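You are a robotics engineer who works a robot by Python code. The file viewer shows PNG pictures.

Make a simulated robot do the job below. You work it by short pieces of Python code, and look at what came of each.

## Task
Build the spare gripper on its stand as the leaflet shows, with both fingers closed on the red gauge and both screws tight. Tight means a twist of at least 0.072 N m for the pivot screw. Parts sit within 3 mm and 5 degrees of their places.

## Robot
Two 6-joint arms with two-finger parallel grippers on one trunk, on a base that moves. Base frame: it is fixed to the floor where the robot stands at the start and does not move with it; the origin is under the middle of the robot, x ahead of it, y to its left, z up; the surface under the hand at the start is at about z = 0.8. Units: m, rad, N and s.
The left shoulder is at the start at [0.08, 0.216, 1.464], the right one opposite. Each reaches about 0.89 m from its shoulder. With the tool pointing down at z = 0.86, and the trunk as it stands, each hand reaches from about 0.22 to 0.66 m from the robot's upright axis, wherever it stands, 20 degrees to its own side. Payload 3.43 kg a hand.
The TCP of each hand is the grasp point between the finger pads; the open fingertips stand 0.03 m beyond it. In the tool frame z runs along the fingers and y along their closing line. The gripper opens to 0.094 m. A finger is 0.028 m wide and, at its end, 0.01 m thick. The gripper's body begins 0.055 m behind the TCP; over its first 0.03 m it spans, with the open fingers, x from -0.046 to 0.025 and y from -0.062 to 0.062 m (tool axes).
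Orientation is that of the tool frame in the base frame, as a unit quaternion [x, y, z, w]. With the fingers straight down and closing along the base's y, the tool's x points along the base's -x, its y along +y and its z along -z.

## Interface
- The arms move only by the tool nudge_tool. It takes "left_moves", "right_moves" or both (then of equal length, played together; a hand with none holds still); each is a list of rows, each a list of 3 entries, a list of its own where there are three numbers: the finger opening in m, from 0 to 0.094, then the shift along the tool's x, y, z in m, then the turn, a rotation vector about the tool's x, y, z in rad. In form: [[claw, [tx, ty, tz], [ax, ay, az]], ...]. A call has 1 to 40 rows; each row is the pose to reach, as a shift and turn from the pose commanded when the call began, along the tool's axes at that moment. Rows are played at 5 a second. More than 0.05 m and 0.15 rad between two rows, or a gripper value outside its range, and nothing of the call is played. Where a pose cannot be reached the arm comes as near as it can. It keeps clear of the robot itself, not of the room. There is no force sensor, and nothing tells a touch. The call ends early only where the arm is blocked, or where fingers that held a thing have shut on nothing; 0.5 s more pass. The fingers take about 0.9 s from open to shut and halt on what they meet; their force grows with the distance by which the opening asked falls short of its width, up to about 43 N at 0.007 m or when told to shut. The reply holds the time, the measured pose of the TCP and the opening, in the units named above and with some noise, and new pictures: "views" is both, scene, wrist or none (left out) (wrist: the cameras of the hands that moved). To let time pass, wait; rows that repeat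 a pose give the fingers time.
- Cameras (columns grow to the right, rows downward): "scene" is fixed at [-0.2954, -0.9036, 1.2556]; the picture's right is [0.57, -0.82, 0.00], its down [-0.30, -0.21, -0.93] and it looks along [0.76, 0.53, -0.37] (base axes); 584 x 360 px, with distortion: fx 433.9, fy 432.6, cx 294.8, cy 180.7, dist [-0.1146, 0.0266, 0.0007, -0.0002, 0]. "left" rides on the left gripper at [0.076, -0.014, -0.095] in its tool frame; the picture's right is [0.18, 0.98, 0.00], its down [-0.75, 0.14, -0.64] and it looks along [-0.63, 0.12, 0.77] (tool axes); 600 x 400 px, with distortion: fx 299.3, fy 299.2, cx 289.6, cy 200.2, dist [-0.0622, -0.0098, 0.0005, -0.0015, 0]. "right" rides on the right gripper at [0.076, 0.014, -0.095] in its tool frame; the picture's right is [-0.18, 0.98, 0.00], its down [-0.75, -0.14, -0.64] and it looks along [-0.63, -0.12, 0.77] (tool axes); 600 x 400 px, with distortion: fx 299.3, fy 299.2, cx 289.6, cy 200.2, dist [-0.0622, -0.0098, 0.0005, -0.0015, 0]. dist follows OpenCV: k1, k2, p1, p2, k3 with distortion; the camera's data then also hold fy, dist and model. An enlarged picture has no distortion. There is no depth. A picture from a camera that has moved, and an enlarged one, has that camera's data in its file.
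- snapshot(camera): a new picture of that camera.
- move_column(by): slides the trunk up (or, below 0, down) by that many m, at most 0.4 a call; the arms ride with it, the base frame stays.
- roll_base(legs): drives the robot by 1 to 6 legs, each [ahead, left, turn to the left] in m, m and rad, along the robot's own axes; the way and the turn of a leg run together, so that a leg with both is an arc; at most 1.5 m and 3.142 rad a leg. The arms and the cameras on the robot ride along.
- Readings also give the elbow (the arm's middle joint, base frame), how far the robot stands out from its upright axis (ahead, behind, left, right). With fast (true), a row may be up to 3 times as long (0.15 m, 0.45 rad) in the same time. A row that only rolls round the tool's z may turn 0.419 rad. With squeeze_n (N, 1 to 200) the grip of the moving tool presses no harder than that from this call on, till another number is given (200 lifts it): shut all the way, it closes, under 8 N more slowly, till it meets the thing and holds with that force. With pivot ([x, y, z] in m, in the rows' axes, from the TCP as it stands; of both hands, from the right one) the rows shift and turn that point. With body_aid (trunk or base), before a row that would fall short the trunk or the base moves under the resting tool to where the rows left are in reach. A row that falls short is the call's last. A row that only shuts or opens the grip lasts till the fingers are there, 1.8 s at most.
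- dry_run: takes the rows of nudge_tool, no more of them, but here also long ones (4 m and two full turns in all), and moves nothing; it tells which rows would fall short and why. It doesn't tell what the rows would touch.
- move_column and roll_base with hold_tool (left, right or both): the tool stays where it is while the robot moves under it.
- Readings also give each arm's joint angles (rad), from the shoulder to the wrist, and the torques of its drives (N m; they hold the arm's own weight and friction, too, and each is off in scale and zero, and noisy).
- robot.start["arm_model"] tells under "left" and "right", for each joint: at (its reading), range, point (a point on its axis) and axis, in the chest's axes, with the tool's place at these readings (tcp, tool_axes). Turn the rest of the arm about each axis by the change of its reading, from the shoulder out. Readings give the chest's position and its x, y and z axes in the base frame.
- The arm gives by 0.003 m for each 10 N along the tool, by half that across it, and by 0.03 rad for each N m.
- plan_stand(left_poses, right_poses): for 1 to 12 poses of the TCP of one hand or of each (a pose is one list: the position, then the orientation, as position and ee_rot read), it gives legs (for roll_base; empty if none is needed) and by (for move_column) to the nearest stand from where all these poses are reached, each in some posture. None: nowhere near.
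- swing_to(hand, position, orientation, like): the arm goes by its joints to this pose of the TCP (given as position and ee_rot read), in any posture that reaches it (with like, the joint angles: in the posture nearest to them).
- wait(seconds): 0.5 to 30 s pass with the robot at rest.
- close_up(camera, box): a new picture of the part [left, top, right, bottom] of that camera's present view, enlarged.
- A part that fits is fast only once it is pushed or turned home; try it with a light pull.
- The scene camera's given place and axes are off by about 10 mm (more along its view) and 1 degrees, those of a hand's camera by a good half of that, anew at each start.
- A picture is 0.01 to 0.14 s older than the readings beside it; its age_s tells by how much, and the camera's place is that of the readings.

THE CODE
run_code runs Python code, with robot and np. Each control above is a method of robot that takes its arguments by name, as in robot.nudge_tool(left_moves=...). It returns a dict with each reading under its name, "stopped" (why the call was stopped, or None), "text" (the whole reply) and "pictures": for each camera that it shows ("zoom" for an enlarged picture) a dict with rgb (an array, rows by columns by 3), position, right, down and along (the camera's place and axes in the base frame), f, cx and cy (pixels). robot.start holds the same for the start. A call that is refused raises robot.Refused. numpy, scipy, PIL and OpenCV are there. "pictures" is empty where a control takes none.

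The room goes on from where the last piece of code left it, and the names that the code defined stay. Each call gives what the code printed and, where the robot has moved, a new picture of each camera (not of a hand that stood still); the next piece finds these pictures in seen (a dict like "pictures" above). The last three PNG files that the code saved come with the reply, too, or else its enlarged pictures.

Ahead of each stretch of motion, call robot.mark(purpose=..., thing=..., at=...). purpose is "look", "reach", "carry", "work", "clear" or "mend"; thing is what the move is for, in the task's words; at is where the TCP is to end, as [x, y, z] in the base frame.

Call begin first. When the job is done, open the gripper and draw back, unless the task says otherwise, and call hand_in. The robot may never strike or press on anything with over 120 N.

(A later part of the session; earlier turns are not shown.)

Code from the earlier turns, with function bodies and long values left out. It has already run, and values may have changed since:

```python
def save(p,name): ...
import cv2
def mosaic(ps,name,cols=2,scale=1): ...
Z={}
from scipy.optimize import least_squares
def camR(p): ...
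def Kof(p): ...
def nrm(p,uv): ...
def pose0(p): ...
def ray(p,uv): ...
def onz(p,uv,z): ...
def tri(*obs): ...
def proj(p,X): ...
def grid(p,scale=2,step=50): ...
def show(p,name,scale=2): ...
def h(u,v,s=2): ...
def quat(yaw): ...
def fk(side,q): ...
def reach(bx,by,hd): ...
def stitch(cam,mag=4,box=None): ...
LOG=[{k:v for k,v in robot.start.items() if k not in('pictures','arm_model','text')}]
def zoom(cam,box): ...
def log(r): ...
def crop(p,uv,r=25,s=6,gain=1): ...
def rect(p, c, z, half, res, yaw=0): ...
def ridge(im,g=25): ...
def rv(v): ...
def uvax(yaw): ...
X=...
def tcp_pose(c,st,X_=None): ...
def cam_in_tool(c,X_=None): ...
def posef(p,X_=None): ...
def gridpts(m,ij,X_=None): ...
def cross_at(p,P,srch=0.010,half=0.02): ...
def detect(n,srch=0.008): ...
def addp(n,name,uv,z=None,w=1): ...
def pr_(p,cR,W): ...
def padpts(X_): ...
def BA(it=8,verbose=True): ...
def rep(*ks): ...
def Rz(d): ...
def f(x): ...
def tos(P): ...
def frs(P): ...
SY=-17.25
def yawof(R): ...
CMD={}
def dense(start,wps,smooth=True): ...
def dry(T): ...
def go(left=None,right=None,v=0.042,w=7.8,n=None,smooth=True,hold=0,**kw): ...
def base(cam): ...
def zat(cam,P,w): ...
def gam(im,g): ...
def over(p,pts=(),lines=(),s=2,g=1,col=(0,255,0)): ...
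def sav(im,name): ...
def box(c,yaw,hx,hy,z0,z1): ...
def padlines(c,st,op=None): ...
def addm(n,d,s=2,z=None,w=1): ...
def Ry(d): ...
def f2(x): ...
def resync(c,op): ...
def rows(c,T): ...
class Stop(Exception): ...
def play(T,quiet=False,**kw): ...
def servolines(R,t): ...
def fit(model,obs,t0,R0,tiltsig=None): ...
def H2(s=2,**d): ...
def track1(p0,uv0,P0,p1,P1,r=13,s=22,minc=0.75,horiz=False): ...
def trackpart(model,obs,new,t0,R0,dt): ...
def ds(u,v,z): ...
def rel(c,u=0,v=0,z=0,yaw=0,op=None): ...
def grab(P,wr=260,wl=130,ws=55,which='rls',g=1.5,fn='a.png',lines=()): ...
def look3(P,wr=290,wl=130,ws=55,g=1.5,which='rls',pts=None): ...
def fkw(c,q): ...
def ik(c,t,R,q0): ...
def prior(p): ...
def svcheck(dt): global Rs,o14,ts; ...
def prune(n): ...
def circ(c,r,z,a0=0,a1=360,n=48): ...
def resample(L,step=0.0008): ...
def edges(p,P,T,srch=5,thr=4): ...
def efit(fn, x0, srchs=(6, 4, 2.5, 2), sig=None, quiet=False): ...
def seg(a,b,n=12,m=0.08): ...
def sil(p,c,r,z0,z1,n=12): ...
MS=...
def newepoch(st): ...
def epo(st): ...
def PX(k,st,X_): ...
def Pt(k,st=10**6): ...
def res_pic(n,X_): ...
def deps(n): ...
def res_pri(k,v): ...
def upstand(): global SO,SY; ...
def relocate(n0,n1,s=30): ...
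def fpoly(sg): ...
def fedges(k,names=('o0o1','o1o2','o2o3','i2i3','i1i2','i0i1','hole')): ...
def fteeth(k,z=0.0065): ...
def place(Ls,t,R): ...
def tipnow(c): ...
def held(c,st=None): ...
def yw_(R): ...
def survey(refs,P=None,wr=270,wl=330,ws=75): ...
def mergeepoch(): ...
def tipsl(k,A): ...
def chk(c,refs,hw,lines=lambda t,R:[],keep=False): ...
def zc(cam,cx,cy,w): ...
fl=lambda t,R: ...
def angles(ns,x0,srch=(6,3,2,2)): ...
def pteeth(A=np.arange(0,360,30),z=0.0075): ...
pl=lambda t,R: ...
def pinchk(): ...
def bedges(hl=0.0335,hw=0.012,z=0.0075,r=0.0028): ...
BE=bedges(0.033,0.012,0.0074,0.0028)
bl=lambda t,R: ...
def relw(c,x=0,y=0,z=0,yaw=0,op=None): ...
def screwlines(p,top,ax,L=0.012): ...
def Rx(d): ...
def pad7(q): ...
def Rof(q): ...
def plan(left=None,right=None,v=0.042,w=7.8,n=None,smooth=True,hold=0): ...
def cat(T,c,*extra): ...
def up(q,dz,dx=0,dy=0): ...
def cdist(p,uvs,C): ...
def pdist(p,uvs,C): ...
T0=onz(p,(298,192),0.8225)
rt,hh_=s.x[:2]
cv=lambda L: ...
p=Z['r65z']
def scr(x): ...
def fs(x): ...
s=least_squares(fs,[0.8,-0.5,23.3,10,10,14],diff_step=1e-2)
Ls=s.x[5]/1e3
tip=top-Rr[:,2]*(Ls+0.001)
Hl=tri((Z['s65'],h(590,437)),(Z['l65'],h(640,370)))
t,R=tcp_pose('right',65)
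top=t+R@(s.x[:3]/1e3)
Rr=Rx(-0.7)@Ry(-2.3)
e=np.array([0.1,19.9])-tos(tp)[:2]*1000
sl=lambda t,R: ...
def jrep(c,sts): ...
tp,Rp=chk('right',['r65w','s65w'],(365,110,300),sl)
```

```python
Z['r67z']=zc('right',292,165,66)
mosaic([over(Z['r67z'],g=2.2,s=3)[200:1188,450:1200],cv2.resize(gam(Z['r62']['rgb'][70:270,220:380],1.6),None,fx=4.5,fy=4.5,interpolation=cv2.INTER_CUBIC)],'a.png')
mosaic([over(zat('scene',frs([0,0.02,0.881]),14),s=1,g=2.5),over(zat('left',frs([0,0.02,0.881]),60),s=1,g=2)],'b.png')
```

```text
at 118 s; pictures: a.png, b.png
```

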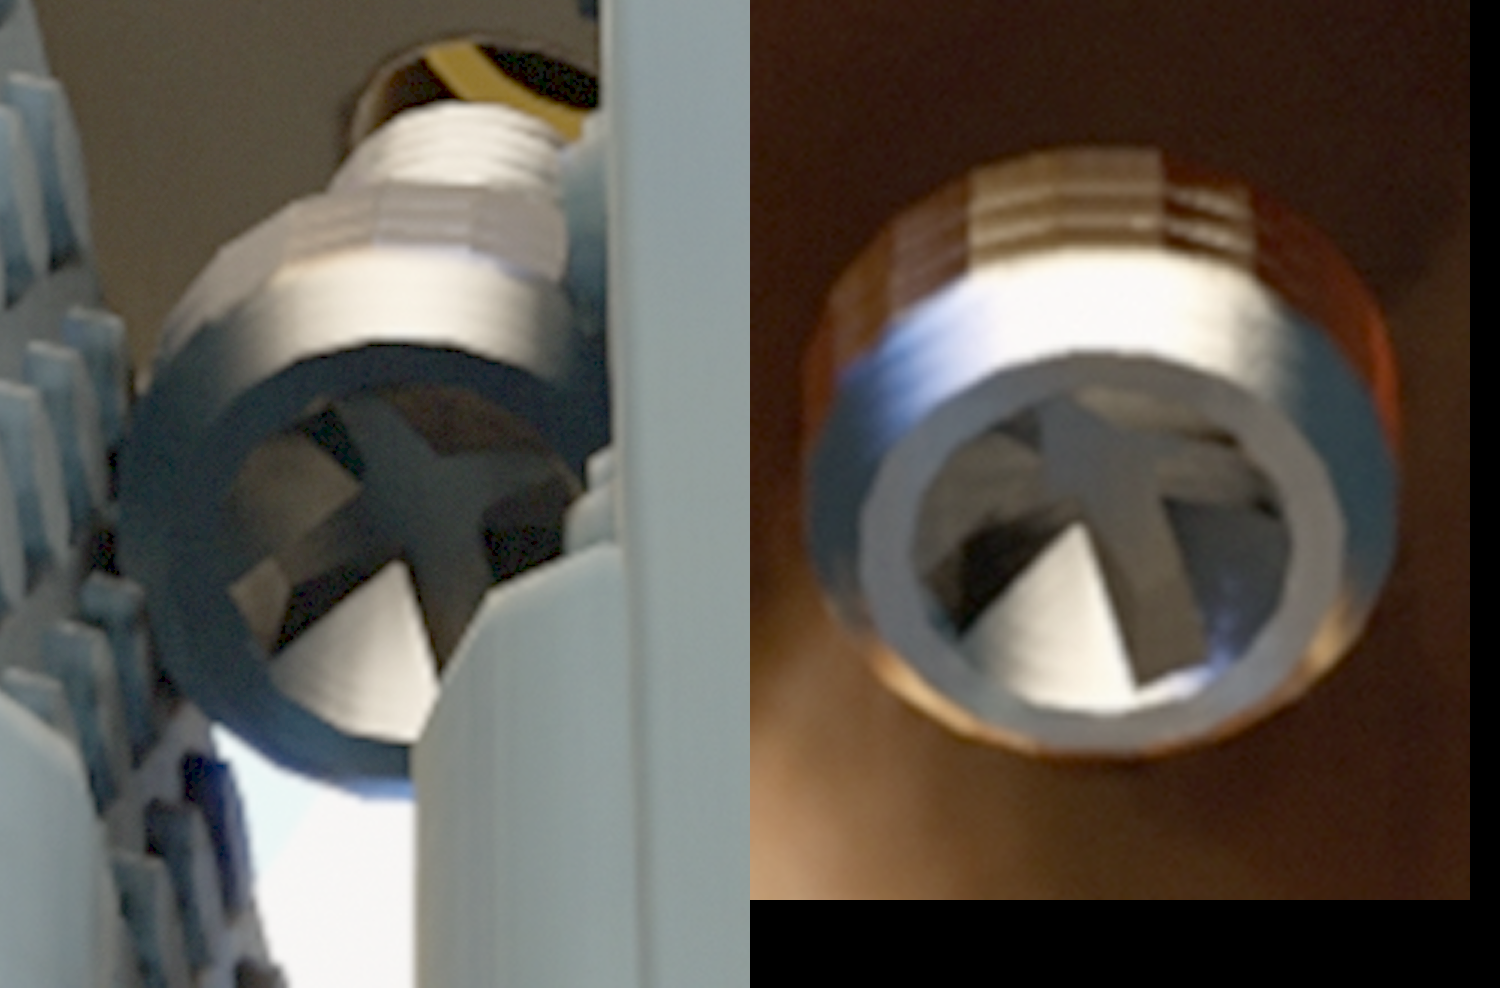

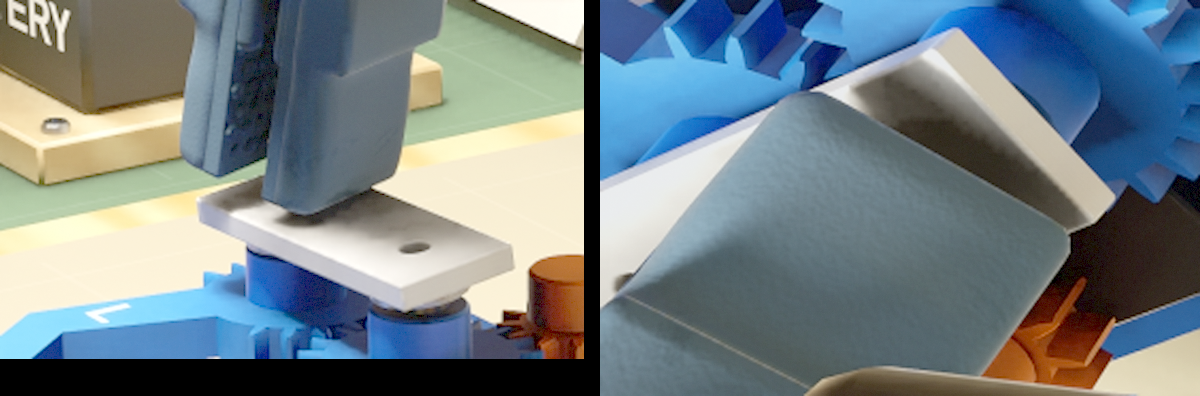

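```python
Z['s67b']=zat('scene',frs([0,0,0.876]),28);Z['r67b']=zat('right',frs([0,0,0.876]),200)
sav(over(Z['s67b'],lines=place(BE,frs([0,0,0.8705]),Rz(SY)),g=1.6),'a.png');sav(over(Z['r67b'],lines=place(BE,frs([0,0,0.8705]),Rz(SY)),g=1.6),'b.png')
cv2_=lambda L:np.array([h(a+450,b+200,3) for a,b in L]);cv3=lambda L:np.array([h(a-750,b,4.5) for a,b in L])+[220,70]
SOBS={'r62':dict(ring=cv3([(1100,349),(860,548),(1343,548),(1100,746),(930,408),(1272,408)]),low=cv3([(1100,146),(970,172),(1160,150),(1250,186),(890,225)]),mid=cv3([(1100,247),(970,272),(1163,252),(1255,288)]),cross=cv3([(1107,470)])),
'r65z':dict(ring=cv([(370,731),(160,905),(520,775),(235,780)]),low=cv([(185,610),(240,560),(315,523),(402,511),(496,522),(555,543)]),mid=cv([(280,640),(372,630),(470,638),(550,672)]),sh=cv([(358,508),(385,430),(410,360),(450,320),(510,300),(555,305)])),
'r67z':dict(ring=cv2_([(400,341),(280,370),(520,375),(200,440),(150,560),(380,786),(230,720)]),low=cv2_([(420,183),(380,184),(470,186),(290,205),(220,250),(555,215)]),mid=cv2_([(378,246),(470,251),(285,265),(555,282)]),sh=cv2_([(460,100),(400,113),(360,148),(330,192),(520,110),(560,135)]),cross=cv2_([(425,505)]))}
def sres(n,pose,g):
    p=Z[n];t,R=tcp_pose('right',p['st']);top=t+R@(pose[:3]/1e3);Rr=R@Rx(180+pose[3])@Ry(pose[4]);o=SOBS[n];c=lambda r,z:circ((0,0),r/1e3,-z/1e3,n=120)@Rr.T+top
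    out=[pdist(p,o['ring'],c(g[0],0)),pdist(p,o['low'],c(4.5,g[1])),pdist(p,o['mid'],c(4.5,g[2]))]
    if 'sh' in o: out.append(pdist(p,o['sh'],np.vstack([c(2.45,g[1]),c(2.45,g[3])])))
    if 'cross' in o: out.append((proj(p,top-Rr[:,2]*g[4]/1e3)-o['cross']).ravel())
    return np.concatenate(out)
def jac(f,x,e=0.02): return np.array([(f(x+e*d)-f(x-e*d))/(2*e) for d in np.eye(len(x))]).T
def fa(x): return np.r_[sres('r62',np.r_[x[5:8],0,0],x[:5]),sres('r65z',x[8:13],x[:5]),sres('r67z',x[13:18],x[:5]),(x[7]-23.4)/0.2,(x[10]-23.3)/0.3,(x[15]-23)/1.5]
s=least_squares(fa,[3.6,4.1,1.5,12.5,2.1,0,1,23.4,0.9,-0.3,23.3,11,0,0.9,-0.3,23,11,0],jac=lambda x:jac(fa,x));print(s.x.round(2),np.abs(s.fun).max());SG=s.x[:5]
for n,ps in(('r65z',s.x[8:13]),('r67z',s.x[13:18])):
    t,R=tcp_pose('right',Z[n]['st']);top=t+R@(ps[:3]/1e3);Rr=R@Rx(180+ps[3])@Ry(ps[4]);print(n,tos(top)*1000,tos(top-Rr[:,2]*SG[3]/1e3)*1000,Rr[:,2]@Rz(SY))
```

```text
[ 3.57  4.22  1.4  56.52  2.24  0.66  1.08 23.38  0.11 -0.77 24.19  4.03 -5.61  2.69  0.31 19.93  8.71 12.17] 40.5320761591399
r65z [ -0.3811  21.592  897.9954] [  0.0341  37.1227 843.6537] [-0.0073 -0.2748  0.9615]
r67z [  2.6767  19.6733 893.5663] [-14.4394  33.546  841.5184] [ 0.3028 -0.2455  0.9209]
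at 118 s; pictures: a.png, b.png
```

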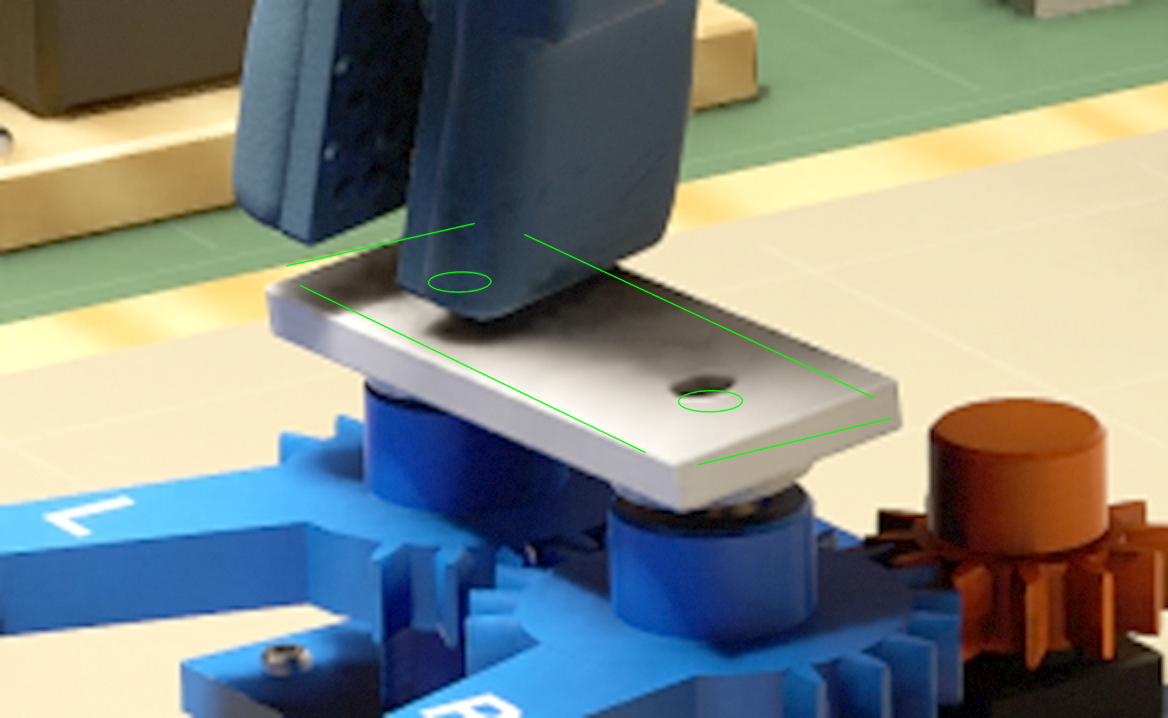

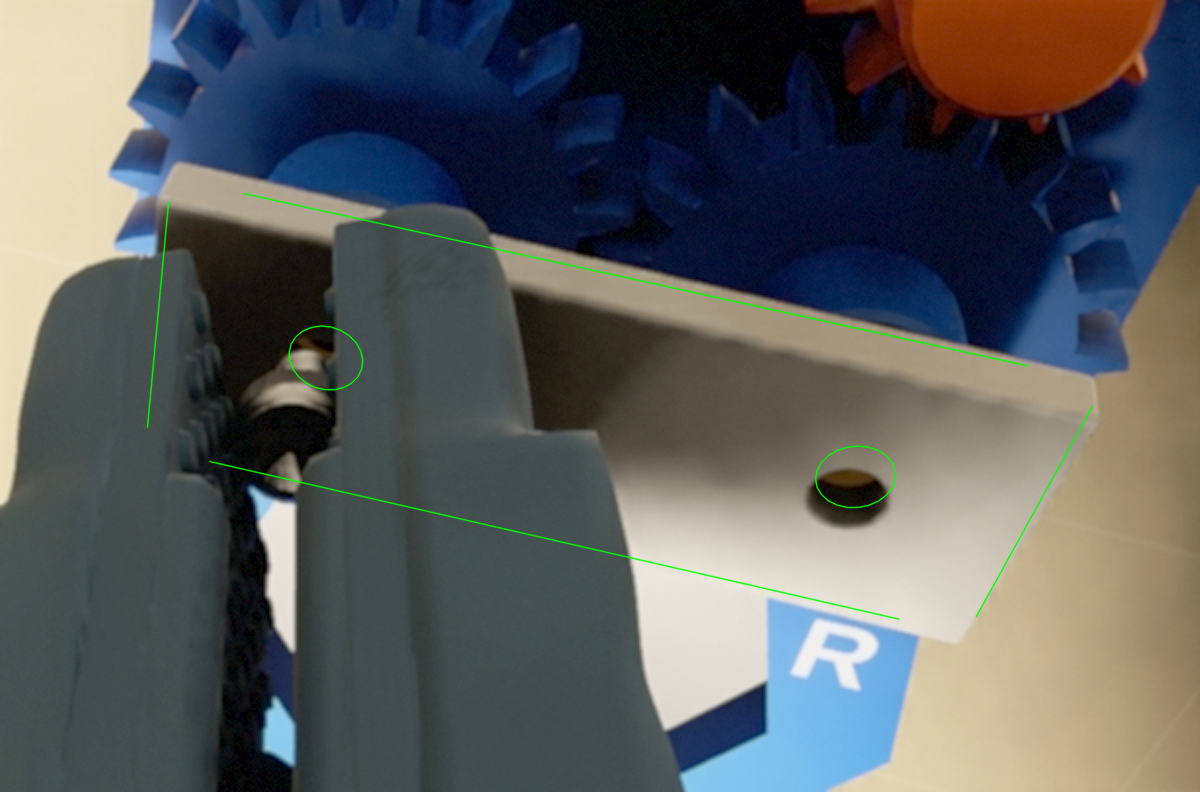

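```python
s=least_squares(fa,[3.6,4.1,1.5,12.5,2.1,0.6,1,23.4,0.9,-0.3,23.3,-11,-4,0.9,-0.3,23,-11,10],jac=lambda x:jac(fa,x));print(s.x.round(2),np.abs(s.fun).max(),s.fun.std());SG=s.x[:5]
print(np.sqrt(np.diag(np.linalg.inv(s.jac.T@s.jac))).round(2))
for n,ps in(('r65z',s.x[8:13]),('r67z',s.x[13:18])):
    t,R=tcp_pose('right',Z[n]['st']);top=t+R@(ps[:3]/1e3);Rr=R@Rx(180+ps[3])@Ry(ps[4]);print(n,tos(top)*1000,tos(top-Rr[:,2]*SG[3]/1e3)*1000,Rr[:,2]@Rz(SY))
BM=dict(nl=[-.012,.033,0],nr=[-.012,-.033,0],fr=[.012,-.033,0],fl=[.012,.033,0],hR=[0,-.02,0],hL=[0,.02,0]);BM={k:np.array(v,float) for k,v in BM.items()}
tb,Rb=fit(BM,{'s67b':H2(nl=(265,288),nr=(678,466),fr=(898,380),hR=(702,385)),'r67b':H2(fl=(158,201),fr=(1098,420),nr=(962,644),hR=(848,497))},frs([0,0,0.878]),Rz(SY));print(tos(tb)*1000,Rb[:,2]@Rz(SY),tos(tb+Rb@BM['hL'])*1000,tos(tb+Rb@BM['hR'])*1000)
```

```text
[  3.64   4.3    1.5   12.74   2.38   0.57   1.06  23.46   0.73  -0.34  23.11 -11.48  -3.76   1.99   0.01  20.93  -2.93  10.54] 3.67763124256938 1.1233094127692207
[0.02 0.08 0.06 0.3  0.09 0.13 0.04 0.2  0.19 0.05 0.29 0.46 0.93 0.35 0.08 0.54 0.29 0.55]
r65z [  0.4142  21.1933 898.9759] [  1.2182  21.3504 886.2604] [-0.0631 -0.0123  0.9979]
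r67z [  1.8558  19.908  892.6378] [ -0.8781  20.84   880.2276] [ 0.2146 -0.0731  0.974 ]
fit [ 0.5447 -0.2238  0.8788] yaw -17.20 up [-0.1091  0.0667] maxres 2.4
[ -0.9489   0.2876 878.8292] [-0.1243  0.0301  0.9918] [ -1.0829  20.2774 878.2052] [ -0.8149 -19.7022 879.4532]
at 118 s; pictures: none, as the robot has not moved
```

```python
ps=s.x[13:18];Rt=Rx(180+ps[3])@Ry(ps[4]);INH=(ps[:3]/1e3-Rt[:,2]*0.0143,Rt)
robot.mark(purpose='mend',thing='pivot screw',at=rel('right',0,0,6)[:3].tolist())
r=play({'right':np.array([rel('right',0.3,0,z) for z in(1.5,3.5,5.5)])})
tp,Rp=chk('right',['r65w','s65w'],(365,110,300),sl)
Z['r68z']=zc('right',292,165,66);Z['s68b']=zat('scene',frs([0,0,0.876]),28);Z['r68b']=zat('right',frs([0,0,0.876]),200)
mosaic([over(Z['r68z'],s=1,g=2),over(Z['r67z'],s=1,g=2)]+[over(Z[n],lines=place(BE,frs([0,0,0.8705]),Rz(SY)),g=1.6,s=1) for n in('s68b','r68b')],'a.png')
```

```text
68 right t 119.1 cmd [  0.5499  -0.2103   0.9142 181.       0.       0.     -11.    ] err mm [-0.9  1.4  2.3] rot err [-0.09  0.01  0.04] open 0.0082 tq [0.29, 17.91, 0.1, 8.28, 0.26, 0.04, -0.05] trunk 0.045
r68 (['d_fl', 'd_fr', 'c_fr', 'hR'], array([0.7, 0.5])) s68 (['c_nl', 'd_nl', 'd_nr'], array([ 0. , -0.1])) {'r68': (1.24, 3.8), 's68': (0.38, 0.8)}
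stand moved [-0.01  0.01] 0.08
held [ -3.1664  20.4936 880.627 ] 20.37
68 fk-cmd [-0.3  0.2  1.7] vis-cmd [-0.4  0.4  0.9] dq [-0.4  0.4 -0.   4.8  0.7 -6.8 -0.3] q7 -2.817
at 119 s; pictures: scene, right, a.png
```

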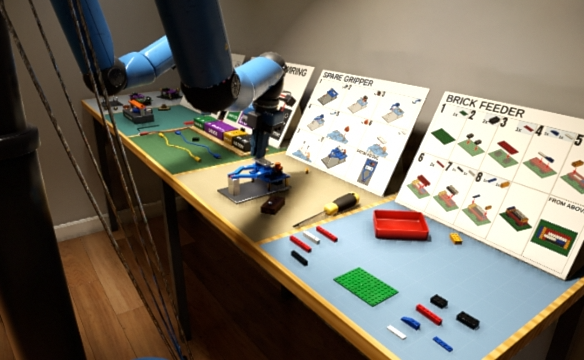

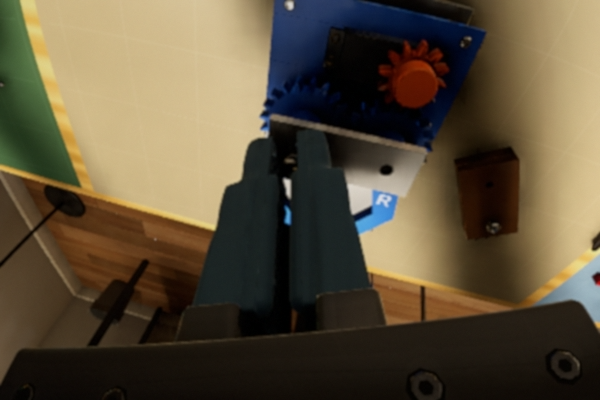

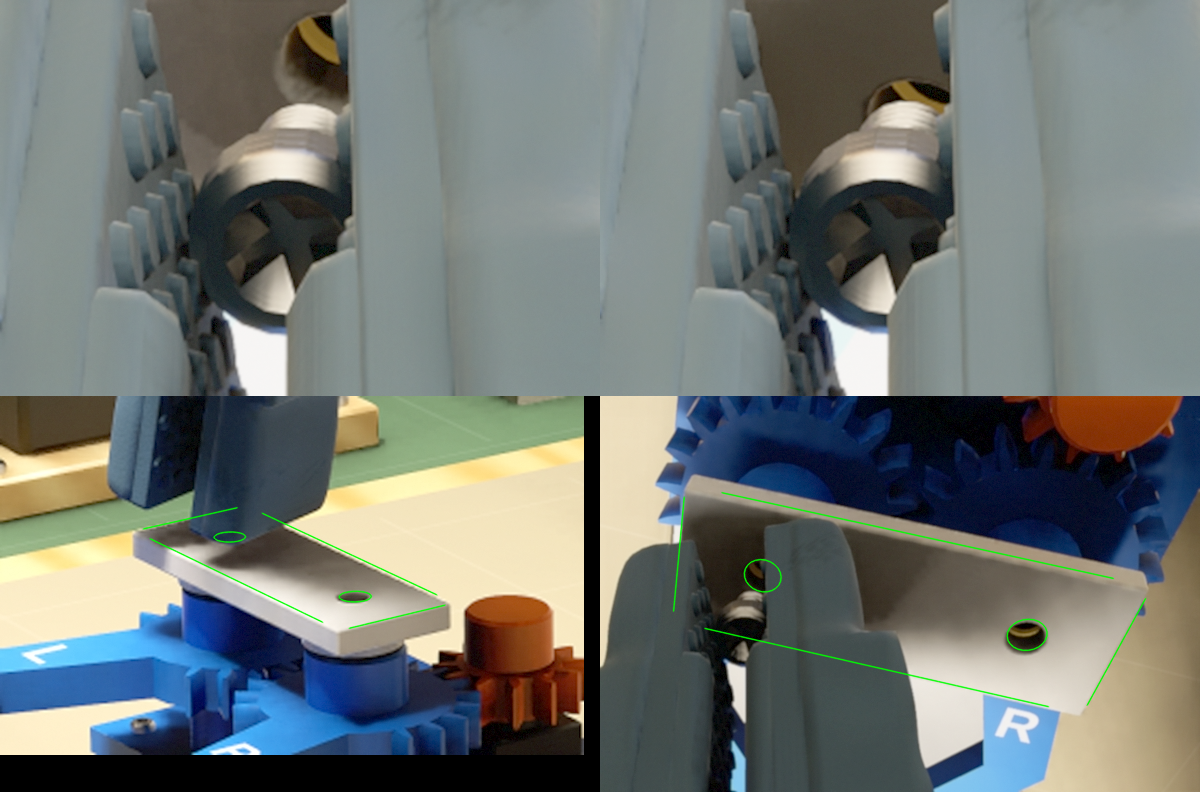

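```python
C=posef(Z['l65'])[0];Hl=frs([0,0.02,0.878]);d=C-Hl;ywl=np.degrees(np.arctan2(d[1],d[0]));print(ywl)
q=pad7([0,0,0,ywl,0]);q[:3]=Hl+[0,0,0.0045]-Rof(q)@INH[0]-[0,0.0002,0.0015]
robot.mark(purpose='mend',thing='pivot screw',at=q[:3].tolist())
r=go(right=[up(q,0.0)],w=8.3)
st=len(LOG)-1;Z['R69']=stitch('right',4,[0,0,600,300]);Z['L69']=stitch('left',4,[0,0,600,250]);print(detect('R69',0.003),detect('L69',0.003));BA(4,verbose=['R69','L69']);prune('R69');prune('L69');BA(3,verbose=False);upstand()
Z['r69z']=zc('right',292,155,66);Z['l69z']=zat('left',Hl+[0,0,0.009],40);Z['r69w']=zc('right',295,110,320);Z['l69w']=zat('left',frs([0.005,0.015,0.86]),130)
tp,Rp=held('right');print(tos(tp)*1000)
mosaic([over(Z['r69z'],g=2.2,s=3)[:1188,500:1200],over(Z['l69z'],g=2.2,s=3)[:1188,500:1300]],'a.png')
sav(over(Z['r69w'],pts=[Pt(k) for k in MS],lines=place(BE,frs([0,0,0.8705]),Rz(SY)),g=1.6),'b.png')
sav(over(Z['l69w'],pts=[Pt(k) for k in MS],lines=place(BE,frs([0,0,0.8705]),Rz(SY)),g=1.6),'c.png')
```

```text
93.71991183705255
69 right t 122.0 cmd [ 0.5524 -0.2061  0.916  93.7199  0.      0.      0.    ] err mm [ 0.8  1.8 -0.1] rot err [ 0.01 -0.32 -0.07] open 0.0082 tq [-0.82, 18.47, 0.05, 8.24, 0.0, 0.09, -0.04] trunk 0.045
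{'tan': 12} {'tan': 19, 'green': 9}
{'R69': (0.31, 1.3), 'L69': (0.21, 1.2)}
[  0.5642  20.7942 882.3445]
at 122 s; pictures: scene, right, a.png, b.png, c.png
```

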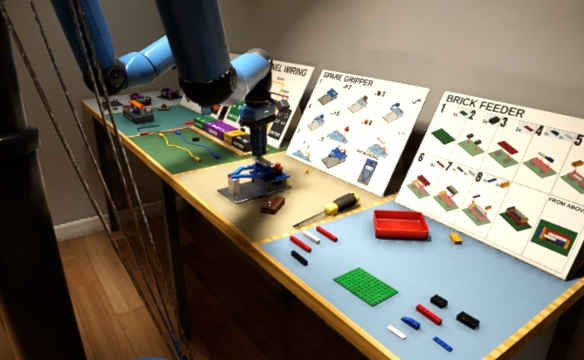

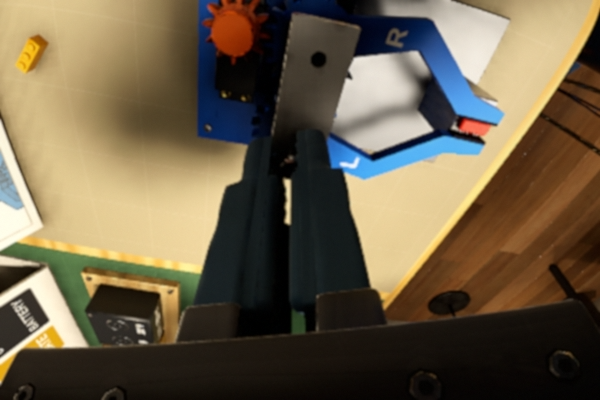

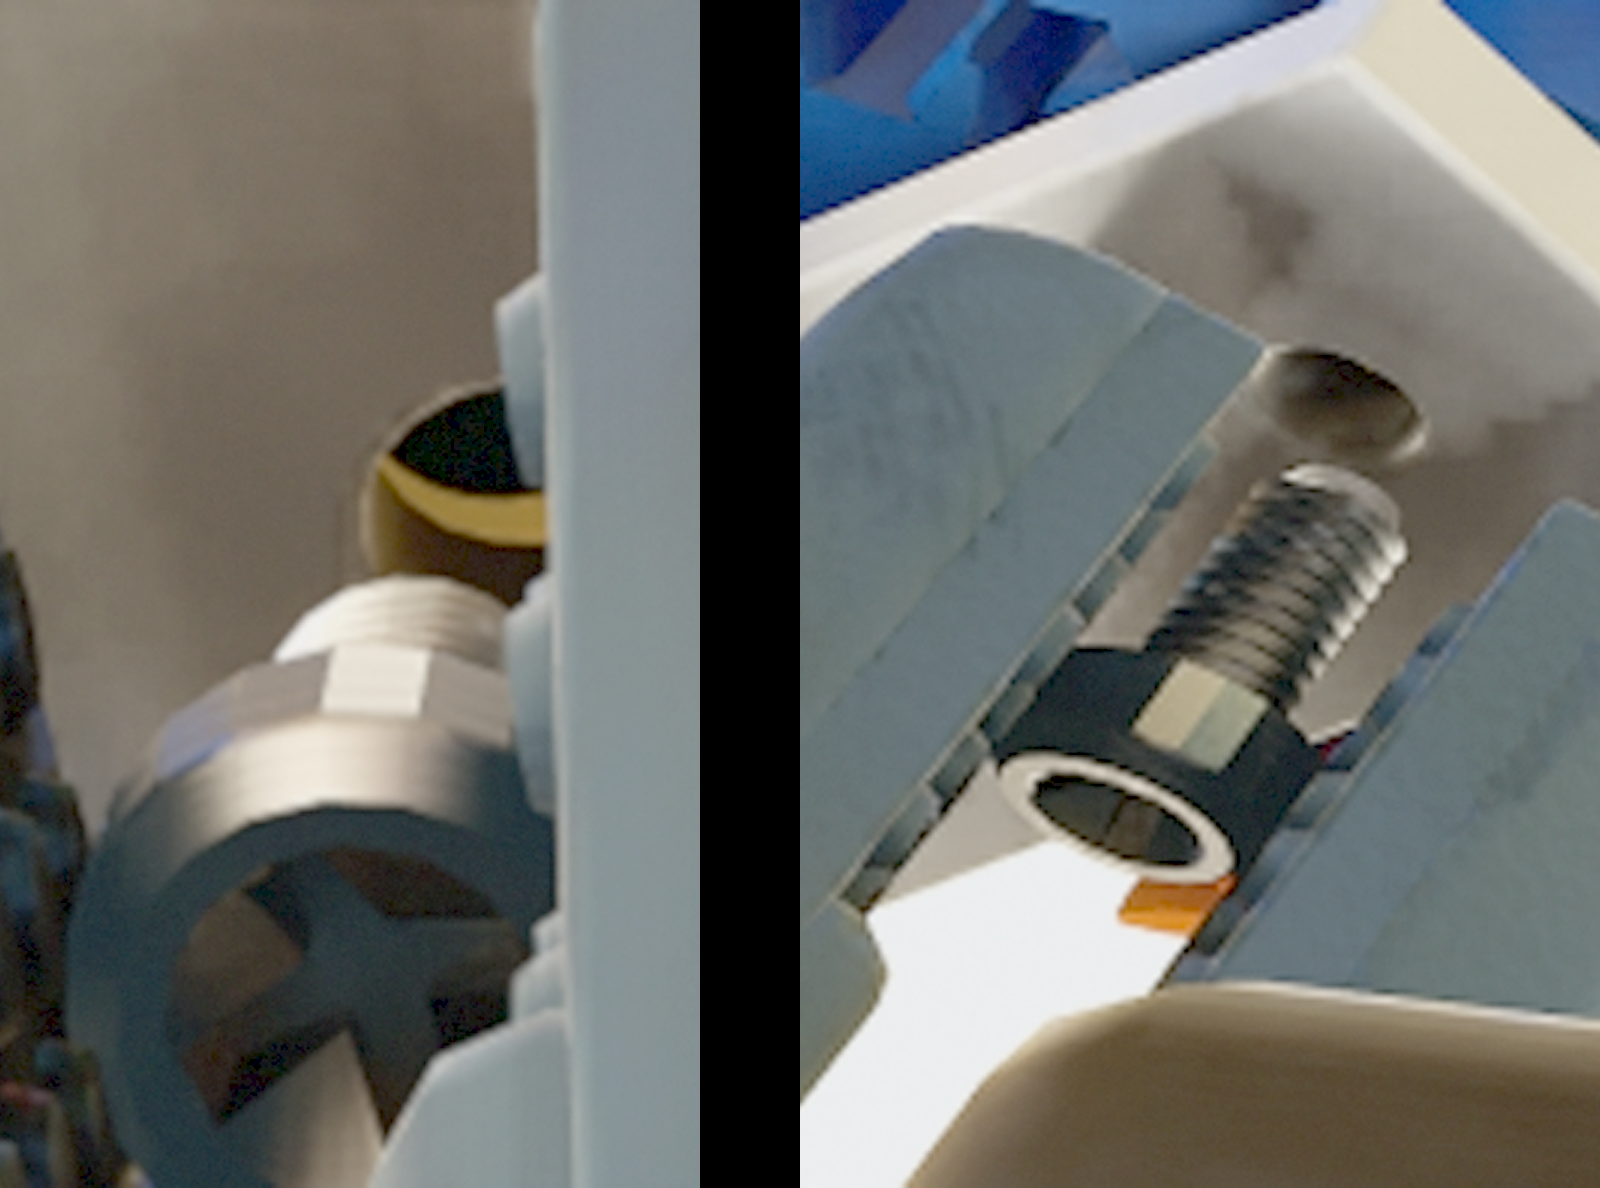

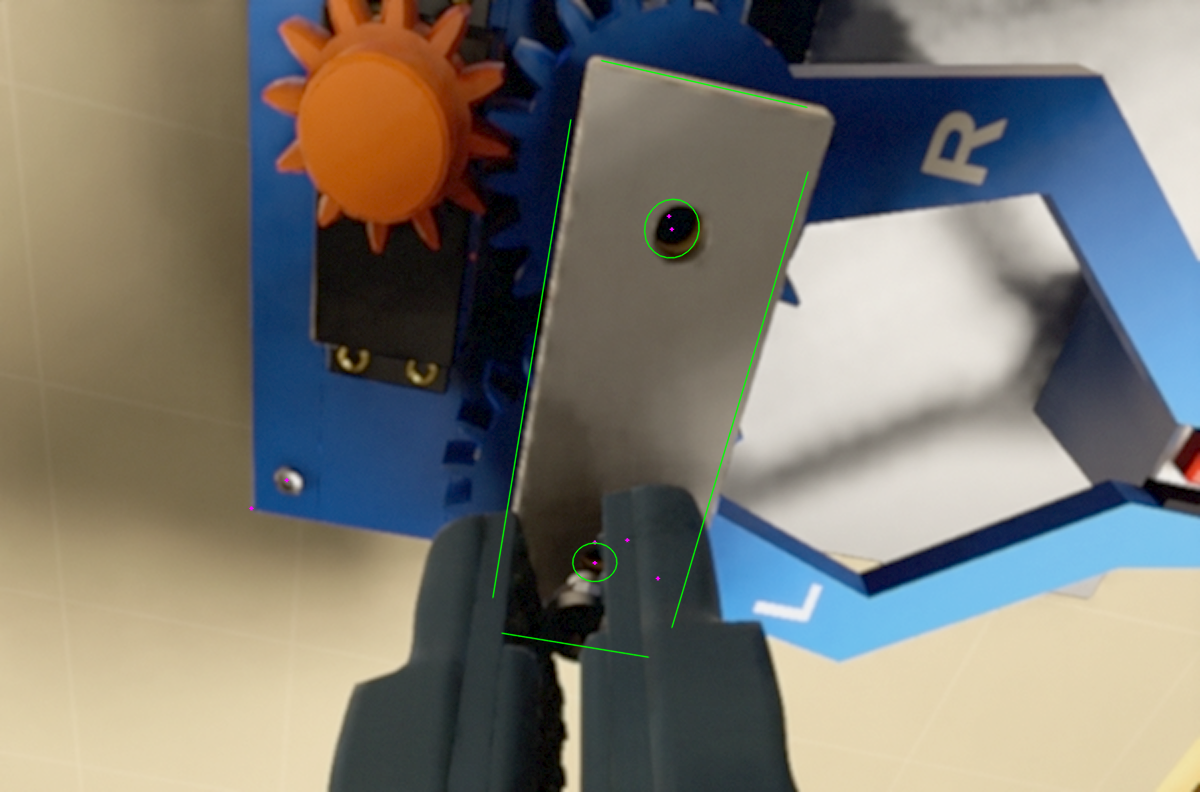

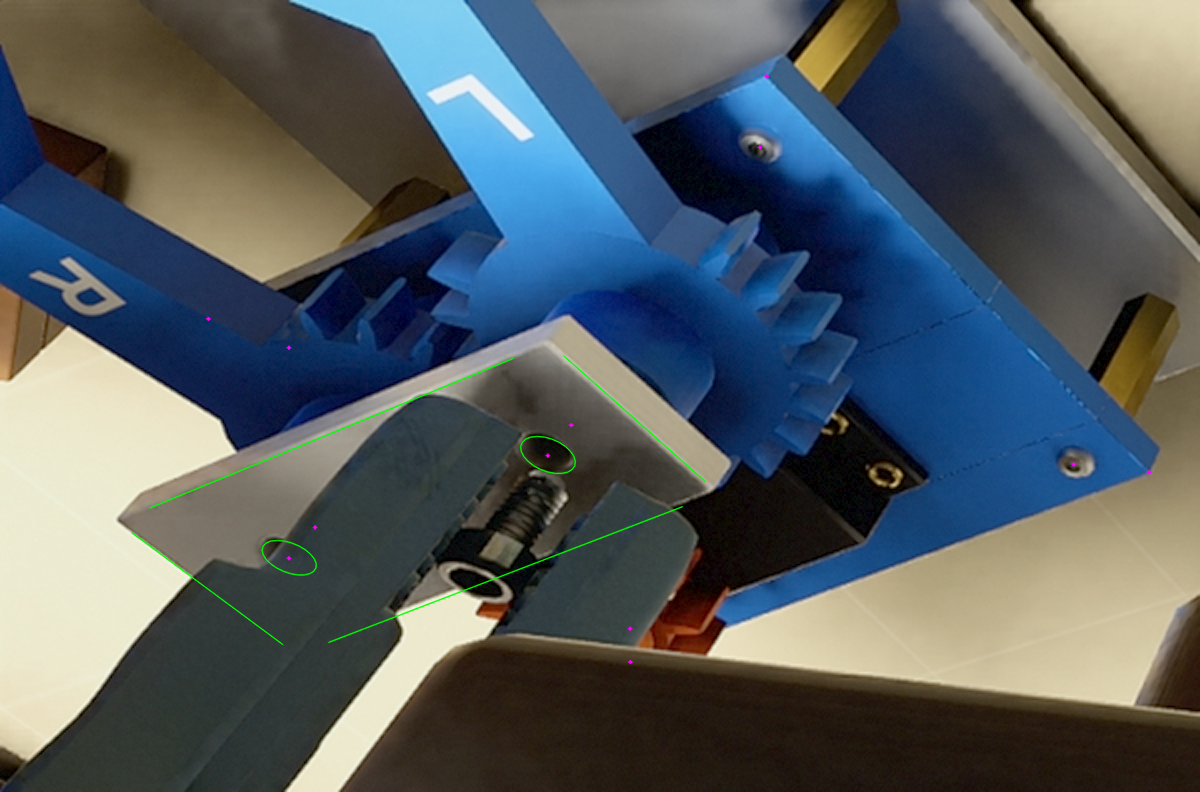

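```python
cl=lambda L:np.array([h(a-300,b,3) for a,b in L]);cr=lambda L:np.array([h(a+500,b,3) for a,b in L])
addm('l69w',dict(c_nl=(766,76),d_nl=(757,149),d_fl=(1074,465),c_fl=(1148,473)));addm('r69w',dict(d_fl=(288,482),c_fl=(254,508)));BA(3,verbose=['l69w','r69w']);upstand()
SOBS['l69z']=dict(ring=cl([(998,778),(1060,754),(1150,778),(1215,828),(1236,862),(1180,882),(1080,850),(1020,808)]),low=cl([(1180,659),(1228,677),(1272,707),(1072,650),(1318,755)]),mid=cl([(1132,730),(1177,748),(1215,770)]),sh=cl([(1150,645),(1200,575),(1255,497),(1285,715),(1345,645),(1405,555)]),tip=cl([(1290,470),(1320,462),(1370,480),(1398,510)]),hole=cl([(1270,350),(1320,347),(1385,375),(1425,425),(1400,458),(1340,452),(1270,415),(1250,378)]))
SOBS['r69z']=dict(ring=cr([(350,807),(230,836),(470,840),(150,905),(100,1025)]),low=cr([(380,648),(330,647),(430,652),(240,672),(170,715),(510,680)]),mid=cr([(322,712),(420,716),(232,732),(510,747)]),sh=cr([(410,574),(350,586),(310,617),(278,658),(470,583),(510,607)]),cross=cr([(375,968)]),hole=cr([(500,383),(440,396),(390,438),(362,500),(365,560)]))
def sres(n,pose,g):
    p=Z[n];t,R=tcp_pose('right',p['st']);top=t+R@(pose[:3]/1e3);Rr=R@Rx(180+pose[3])@Ry(pose[4]);o=SOBS[n];c=lambda r,z:circ((0,0),r/1e3,-z/1e3,n=120)@Rr.T+top
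    out=[pdist(p,o['ring'],c(g[0],0))]
    if 'low' in o: out.append(pdist(p,o['low'],c(4.5,g[1])))
    if 'mid' in o: out.append(pdist(p,o['mid'],c(4.5,g[2])))
    S=np.vstack([c(g[5],g[1]),c(g[5],g[3]),c(g[6],g[7])])
    for k in('sh','tip'):
        if k in o: out.append(pdist(p,o[k],S))
    if 'cross' in o: out.append((proj(p,top-Rr[:,2]*g[4]/1e3)-o['cross']).ravel())
    return np.concatenate(out)
def fa(x): return np.r_[sres('r62',np.r_[x[8:11],0,0],x[:8]),sres('r69z',x[11:16],x[:8]),sres('l69z',x[11:16],x[:8]),(x[10]-23.4)/0.2,(x[6]-1.6)/0.2]
s=least_squares(fa,[3.6,4.3,1.5,12.7,2.4,2.45,1.6,14.3,0.6,1,23.4,1.6,0,21.5,-3,10],jac=lambda x:jac(fa,x));print(s.x.round(2),np.abs(s.fun).max(),s.fun.std());SG=s.x[:8];ps=s.x[11:16]
fh=lambda x:np.concatenate([pdist(Z[n],SOBS[n]['hole'],circ(frs(x[:3]/1e3),x[3]/1e3,x[2]/1e3,n=120)) for n in('l69z','r69z')])
s2=least_squares(fh,[0,20,878,2.8],jac=lambda x:jac(fh,x));print(s2.x,np.abs(s2.fun).max());HLs=s2.x[:3]
Rt=Rx(180+ps[3])@Ry(ps[4]);INH=(ps[:3]/1e3-Rt[:,2]*SG[7]/1e3,Rt);tp,Rp=held('right');print(INH[0],tos(tp)*1000,Rp[:,2]@Rz(SY))
```

```text
{'l69w': (0.64, 1.3), 'r69w': (1.63, 2.7)}
[ 3.59  4.12  1.29 13.46  2.3   2.37  1.59 14.21  0.72  1.09 23.34  1.5  -0.13 21.88 -1.78 12.04] 4.797818056415792 1.4255360483543726
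[ -0.6146  20.2448 877.7562   2.743 ] 1.2283129739538305
[-0.0015  0.0003  0.0358] [  0.9691  21.6269 881.4771] [ 0.1003 -0.1845  0.9777]
at 122 s; pictures: none, as the robot has not moved
```

```python
def about(c,pt_tool,d_s,yaw=None,beta=None,gamma=None,op=None):
    q=CMD[c].copy();P=q[:3]+Rof(q)@pt_tool
    for i,v in((3,yaw),(5,beta),(6,gamma),(4,op)):
        if v is not None:q[i]=v
    q[:3]=P+ds(*d_s)-Rof(q)@pt_tool;return q
def scheck(n0=('r69w','l69w'),show=True):
    st=len(LOG)-1;Z['r%dw'%st]=zc('right',295,110,320);Z['l%dw'%st]=zat('left',frs([0.005,0.015,0.86]),130);Z['s%dw'%st]=zat('scene',frs([0.010,-0.005,0.858]),50)
    Z['R%d'%st]=stitch('right',4,[0,0,600,280]);detect('R%d'%st,0.003)
    print(relocate(n0[0],'r%dw'%st),relocate(n0[1],'l%dw'%st),relocate('s43','s%dw'%st));BA(4,verbose=False);prune('R%d'%st);BA(2,verbose=False);upstand()
    Z['r%dz'%st]=zc('right',292,160,66);Z['l%dz'%st]=zat('left',frs([0,0.02,0.884]),40);tp,Rp=held('right');print('tip',tos(tp)*1000,Rp[:,2]@Rz(SY));jrep('right',[st])
    L=place([circ((0,0),0.0036,0.0142),circ((0,0),0.0016,0)],tp,Rp)+[circ(frs(HLs/1e3),0.00275,HLs[2]/1e3)]
    mosaic([over(Z[n%st],lines=L,g=2,s=2)[:,300:900] for n in('r%dz','l%dz')],'a.png');Z['R%d'%st]['rgb']=Z['R%d'%st]['rgb'][:2,:2];return tp,Rp
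e=np.array([-0.5,20.2,878.9])-tos(tp)*1000
r=go(right=[about('right',INH[0],e*[0.9,0.9,1],beta=8)],n=3)
tp,Rp=scheck()
```

```text
70 right t 122.9 cmd [ 0.5504 -0.202   0.9133 93.7199  0.      8.      0.    ] err mm [1.4 0.9 2.1] rot err [ 0.06 -0.22  0.03] open 0.0082 tq [-0.27, 20.06, 0.77, 8.32, -0.17, 0.01, 0.09] trunk 0.045
(['d_fl', 'c_fl'], array([-0.1, -2.2])) (['d_fl', 'c_fl'], array([-0.4,  1.2])) (['c_nl', 'd_nl', 'd_nr', 'c_fr'], array([0.3, 0.4]))
tip [ -0.9412  20.4969 879.2531] [ 0.0513 -0.0581  0.997 ]
70 fk-cmd [-0.  -0.1  1.6] vis-cmd [0.4 0.8 1.6] dq [-0.9 -3.3  0.  10.  -2.6 -2.5  1.4] q7 -1.161
at 123 s; pictures: scene, right, a.png
```

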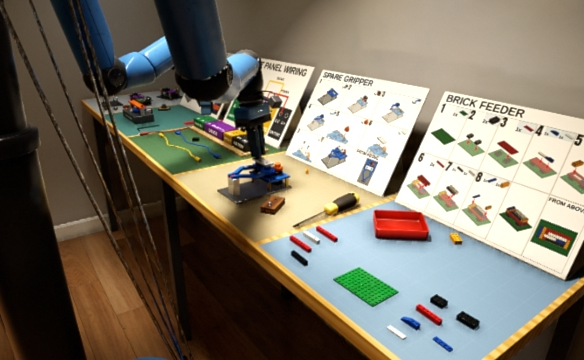

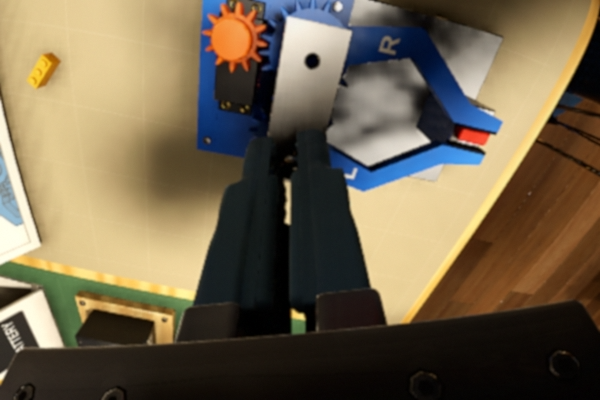

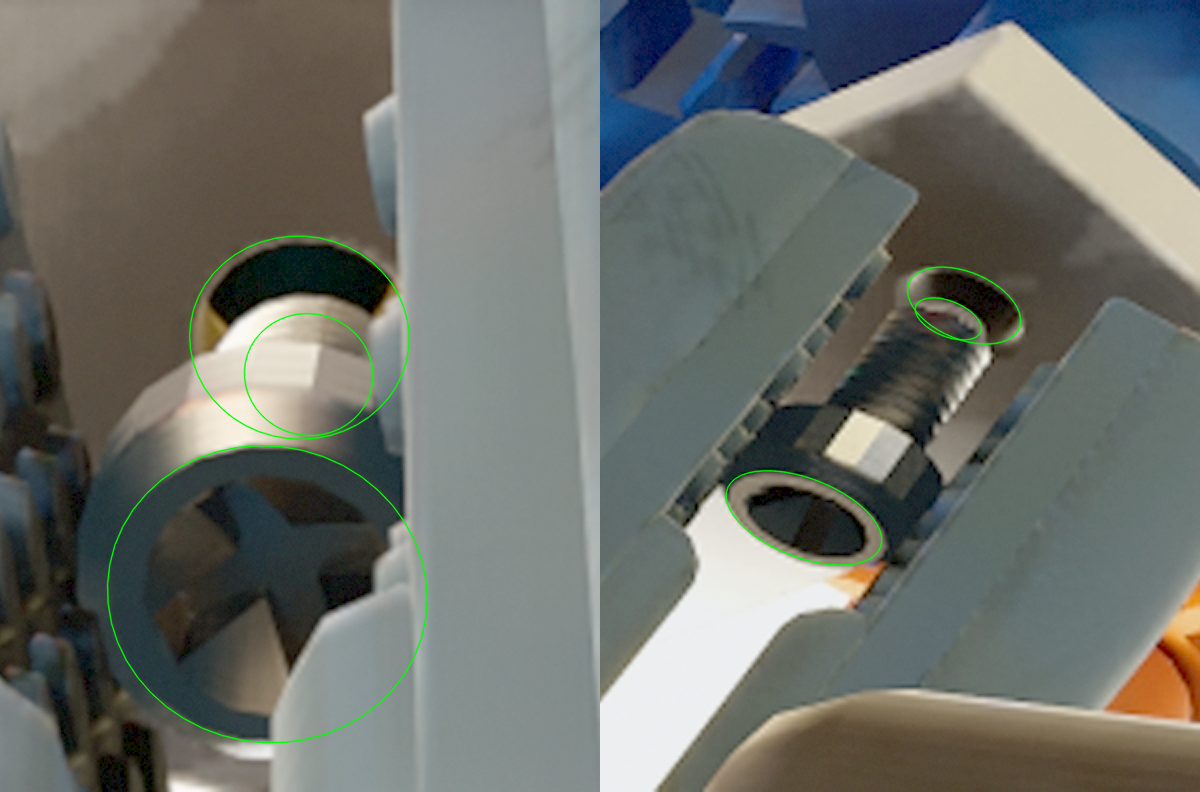

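```python
robot.mark(purpose='carry',thing='pivot screw',at=frs([0,0.02,0.909]).tolist())
r=play({'right':np.array([rel('right',0.25,-0.3,-0.8),rel('right',0.3,-0.4,-2),rel('right',0.35,-0.45,-3.3)])})
tp,Rp=scheck()
```

```text
71 right t 123.9 cmd [ 0.5506 -0.2025  0.91   93.7199  0.      8.      0.    ] err mm [-0.7  1.2  1.9] rot err [ 0.06 -0.22  0.03] open 0.0082 tq [-0.53, 20.21, -0.06, 7.82, -0.12, 0.03, 0.04] trunk 0.045
(['d_fl', 'c_fl'], array([2.3, 1.4])) (['d_fl'], array([1.4, 1.1])) (['c_nl', 'd_nl', 'd_nr', 'c_fr'], array([0.3, 0.4]))
tip [ -0.4164  19.2603 875.675 ] [ 0.049  -0.0564  0.9972]
71 fk-cmd [-0.2  0.3  1.3] vis-cmd [0.2 0.1 1.3] dq [-1.1 -3.9  0.  10.3 -0.7 -1.3  0.2] q7 -1.162
at 124 s; pictures: scene, right, a.png
```

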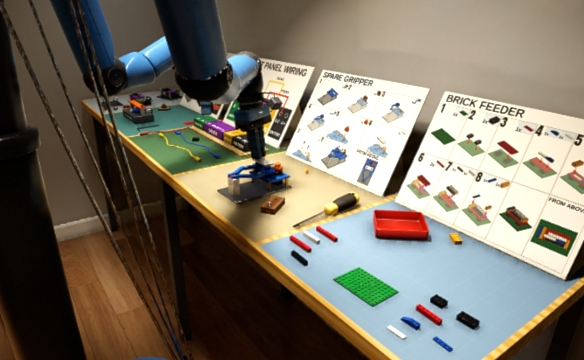

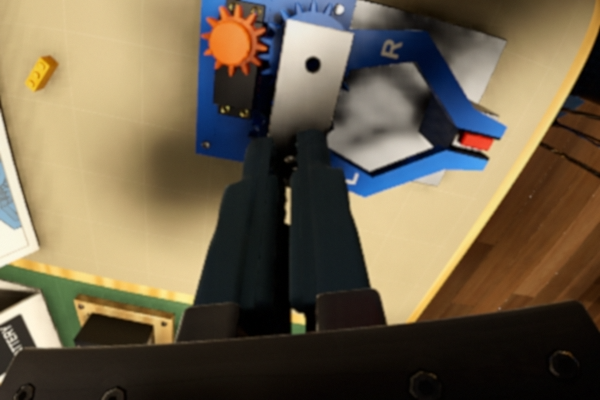

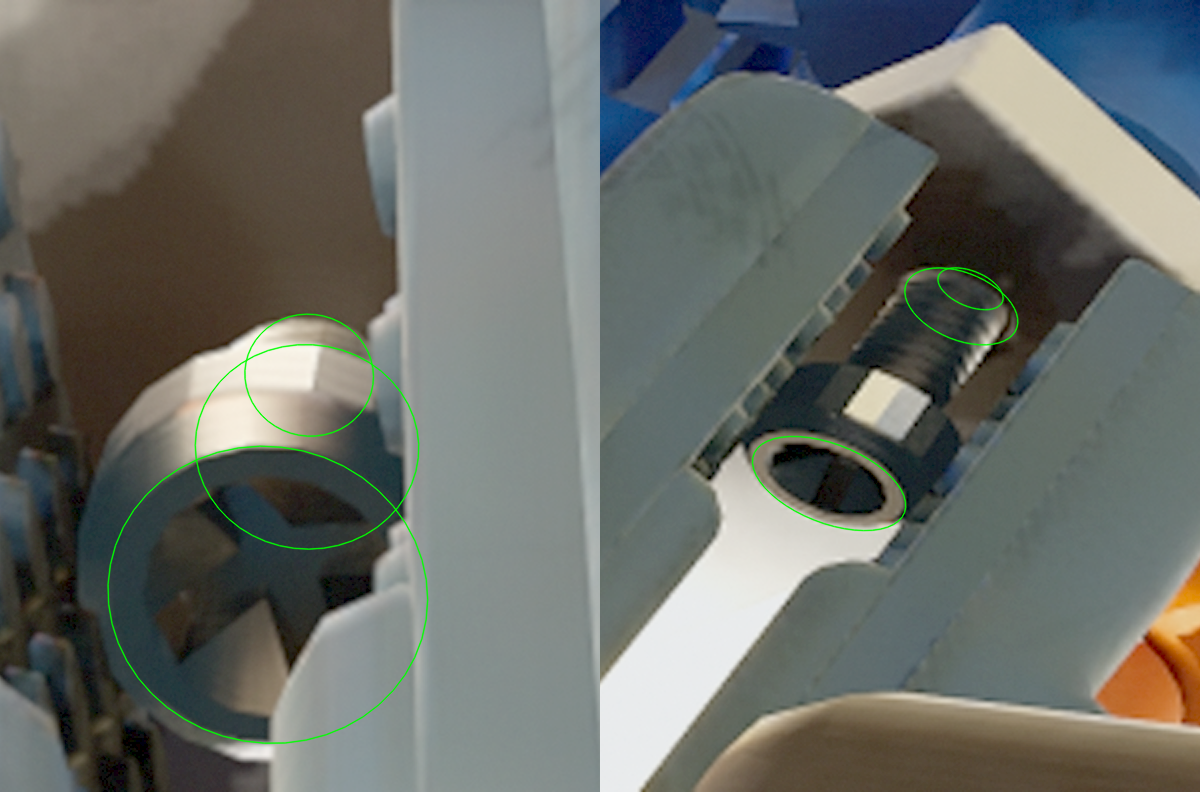

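```python
r=play({'right':np.array([rel('right',0.1,0.5,-0.6),rel('right',0.15,0.9,-1.4),rel('right',0.15,0.9,-1.4,op=0.018)])})
tp,Rp=scheck()
sav(over(Z['s%dw'%(len(LOG)-1)],lines=place(BE,frs([0,0,0.8705]),Rz(SY)),s=1,g=1.6),'b.png')
```

```text
72 right t 124.8 cmd [ 0.551  -0.2017  0.9086 93.7199  0.018   8.      0.    ] err mm [-1.3  0.1  1.9] rot err [ 0.14 -0.3   0.04] open 0.0184 tq [0.19, 18.47, 0.18, 8.74, -0.18, -0.2, -0.03] trunk 0.045
(['d_fl', 'c_fl'], array([0.9, 0.3])) (['d_fl'], array([1.1, 1.2])) (['c_nl', 'd_nl', 'd_nr', 'c_fr'], array([0.3, 0.4]))
tip [ -0.5819  20.1893 874.0353] [ 0.049  -0.057   0.9972]
72 fk-cmd [-0.4  0.2  1.5] vis-cmd [-0.1  0.2  1.1] dq [-1.  -4.7 -0.  12.  -0.8 -2.  -0.6] q7 -1.161
at 125 s; pictures: scene, right, a.png, b.png
```

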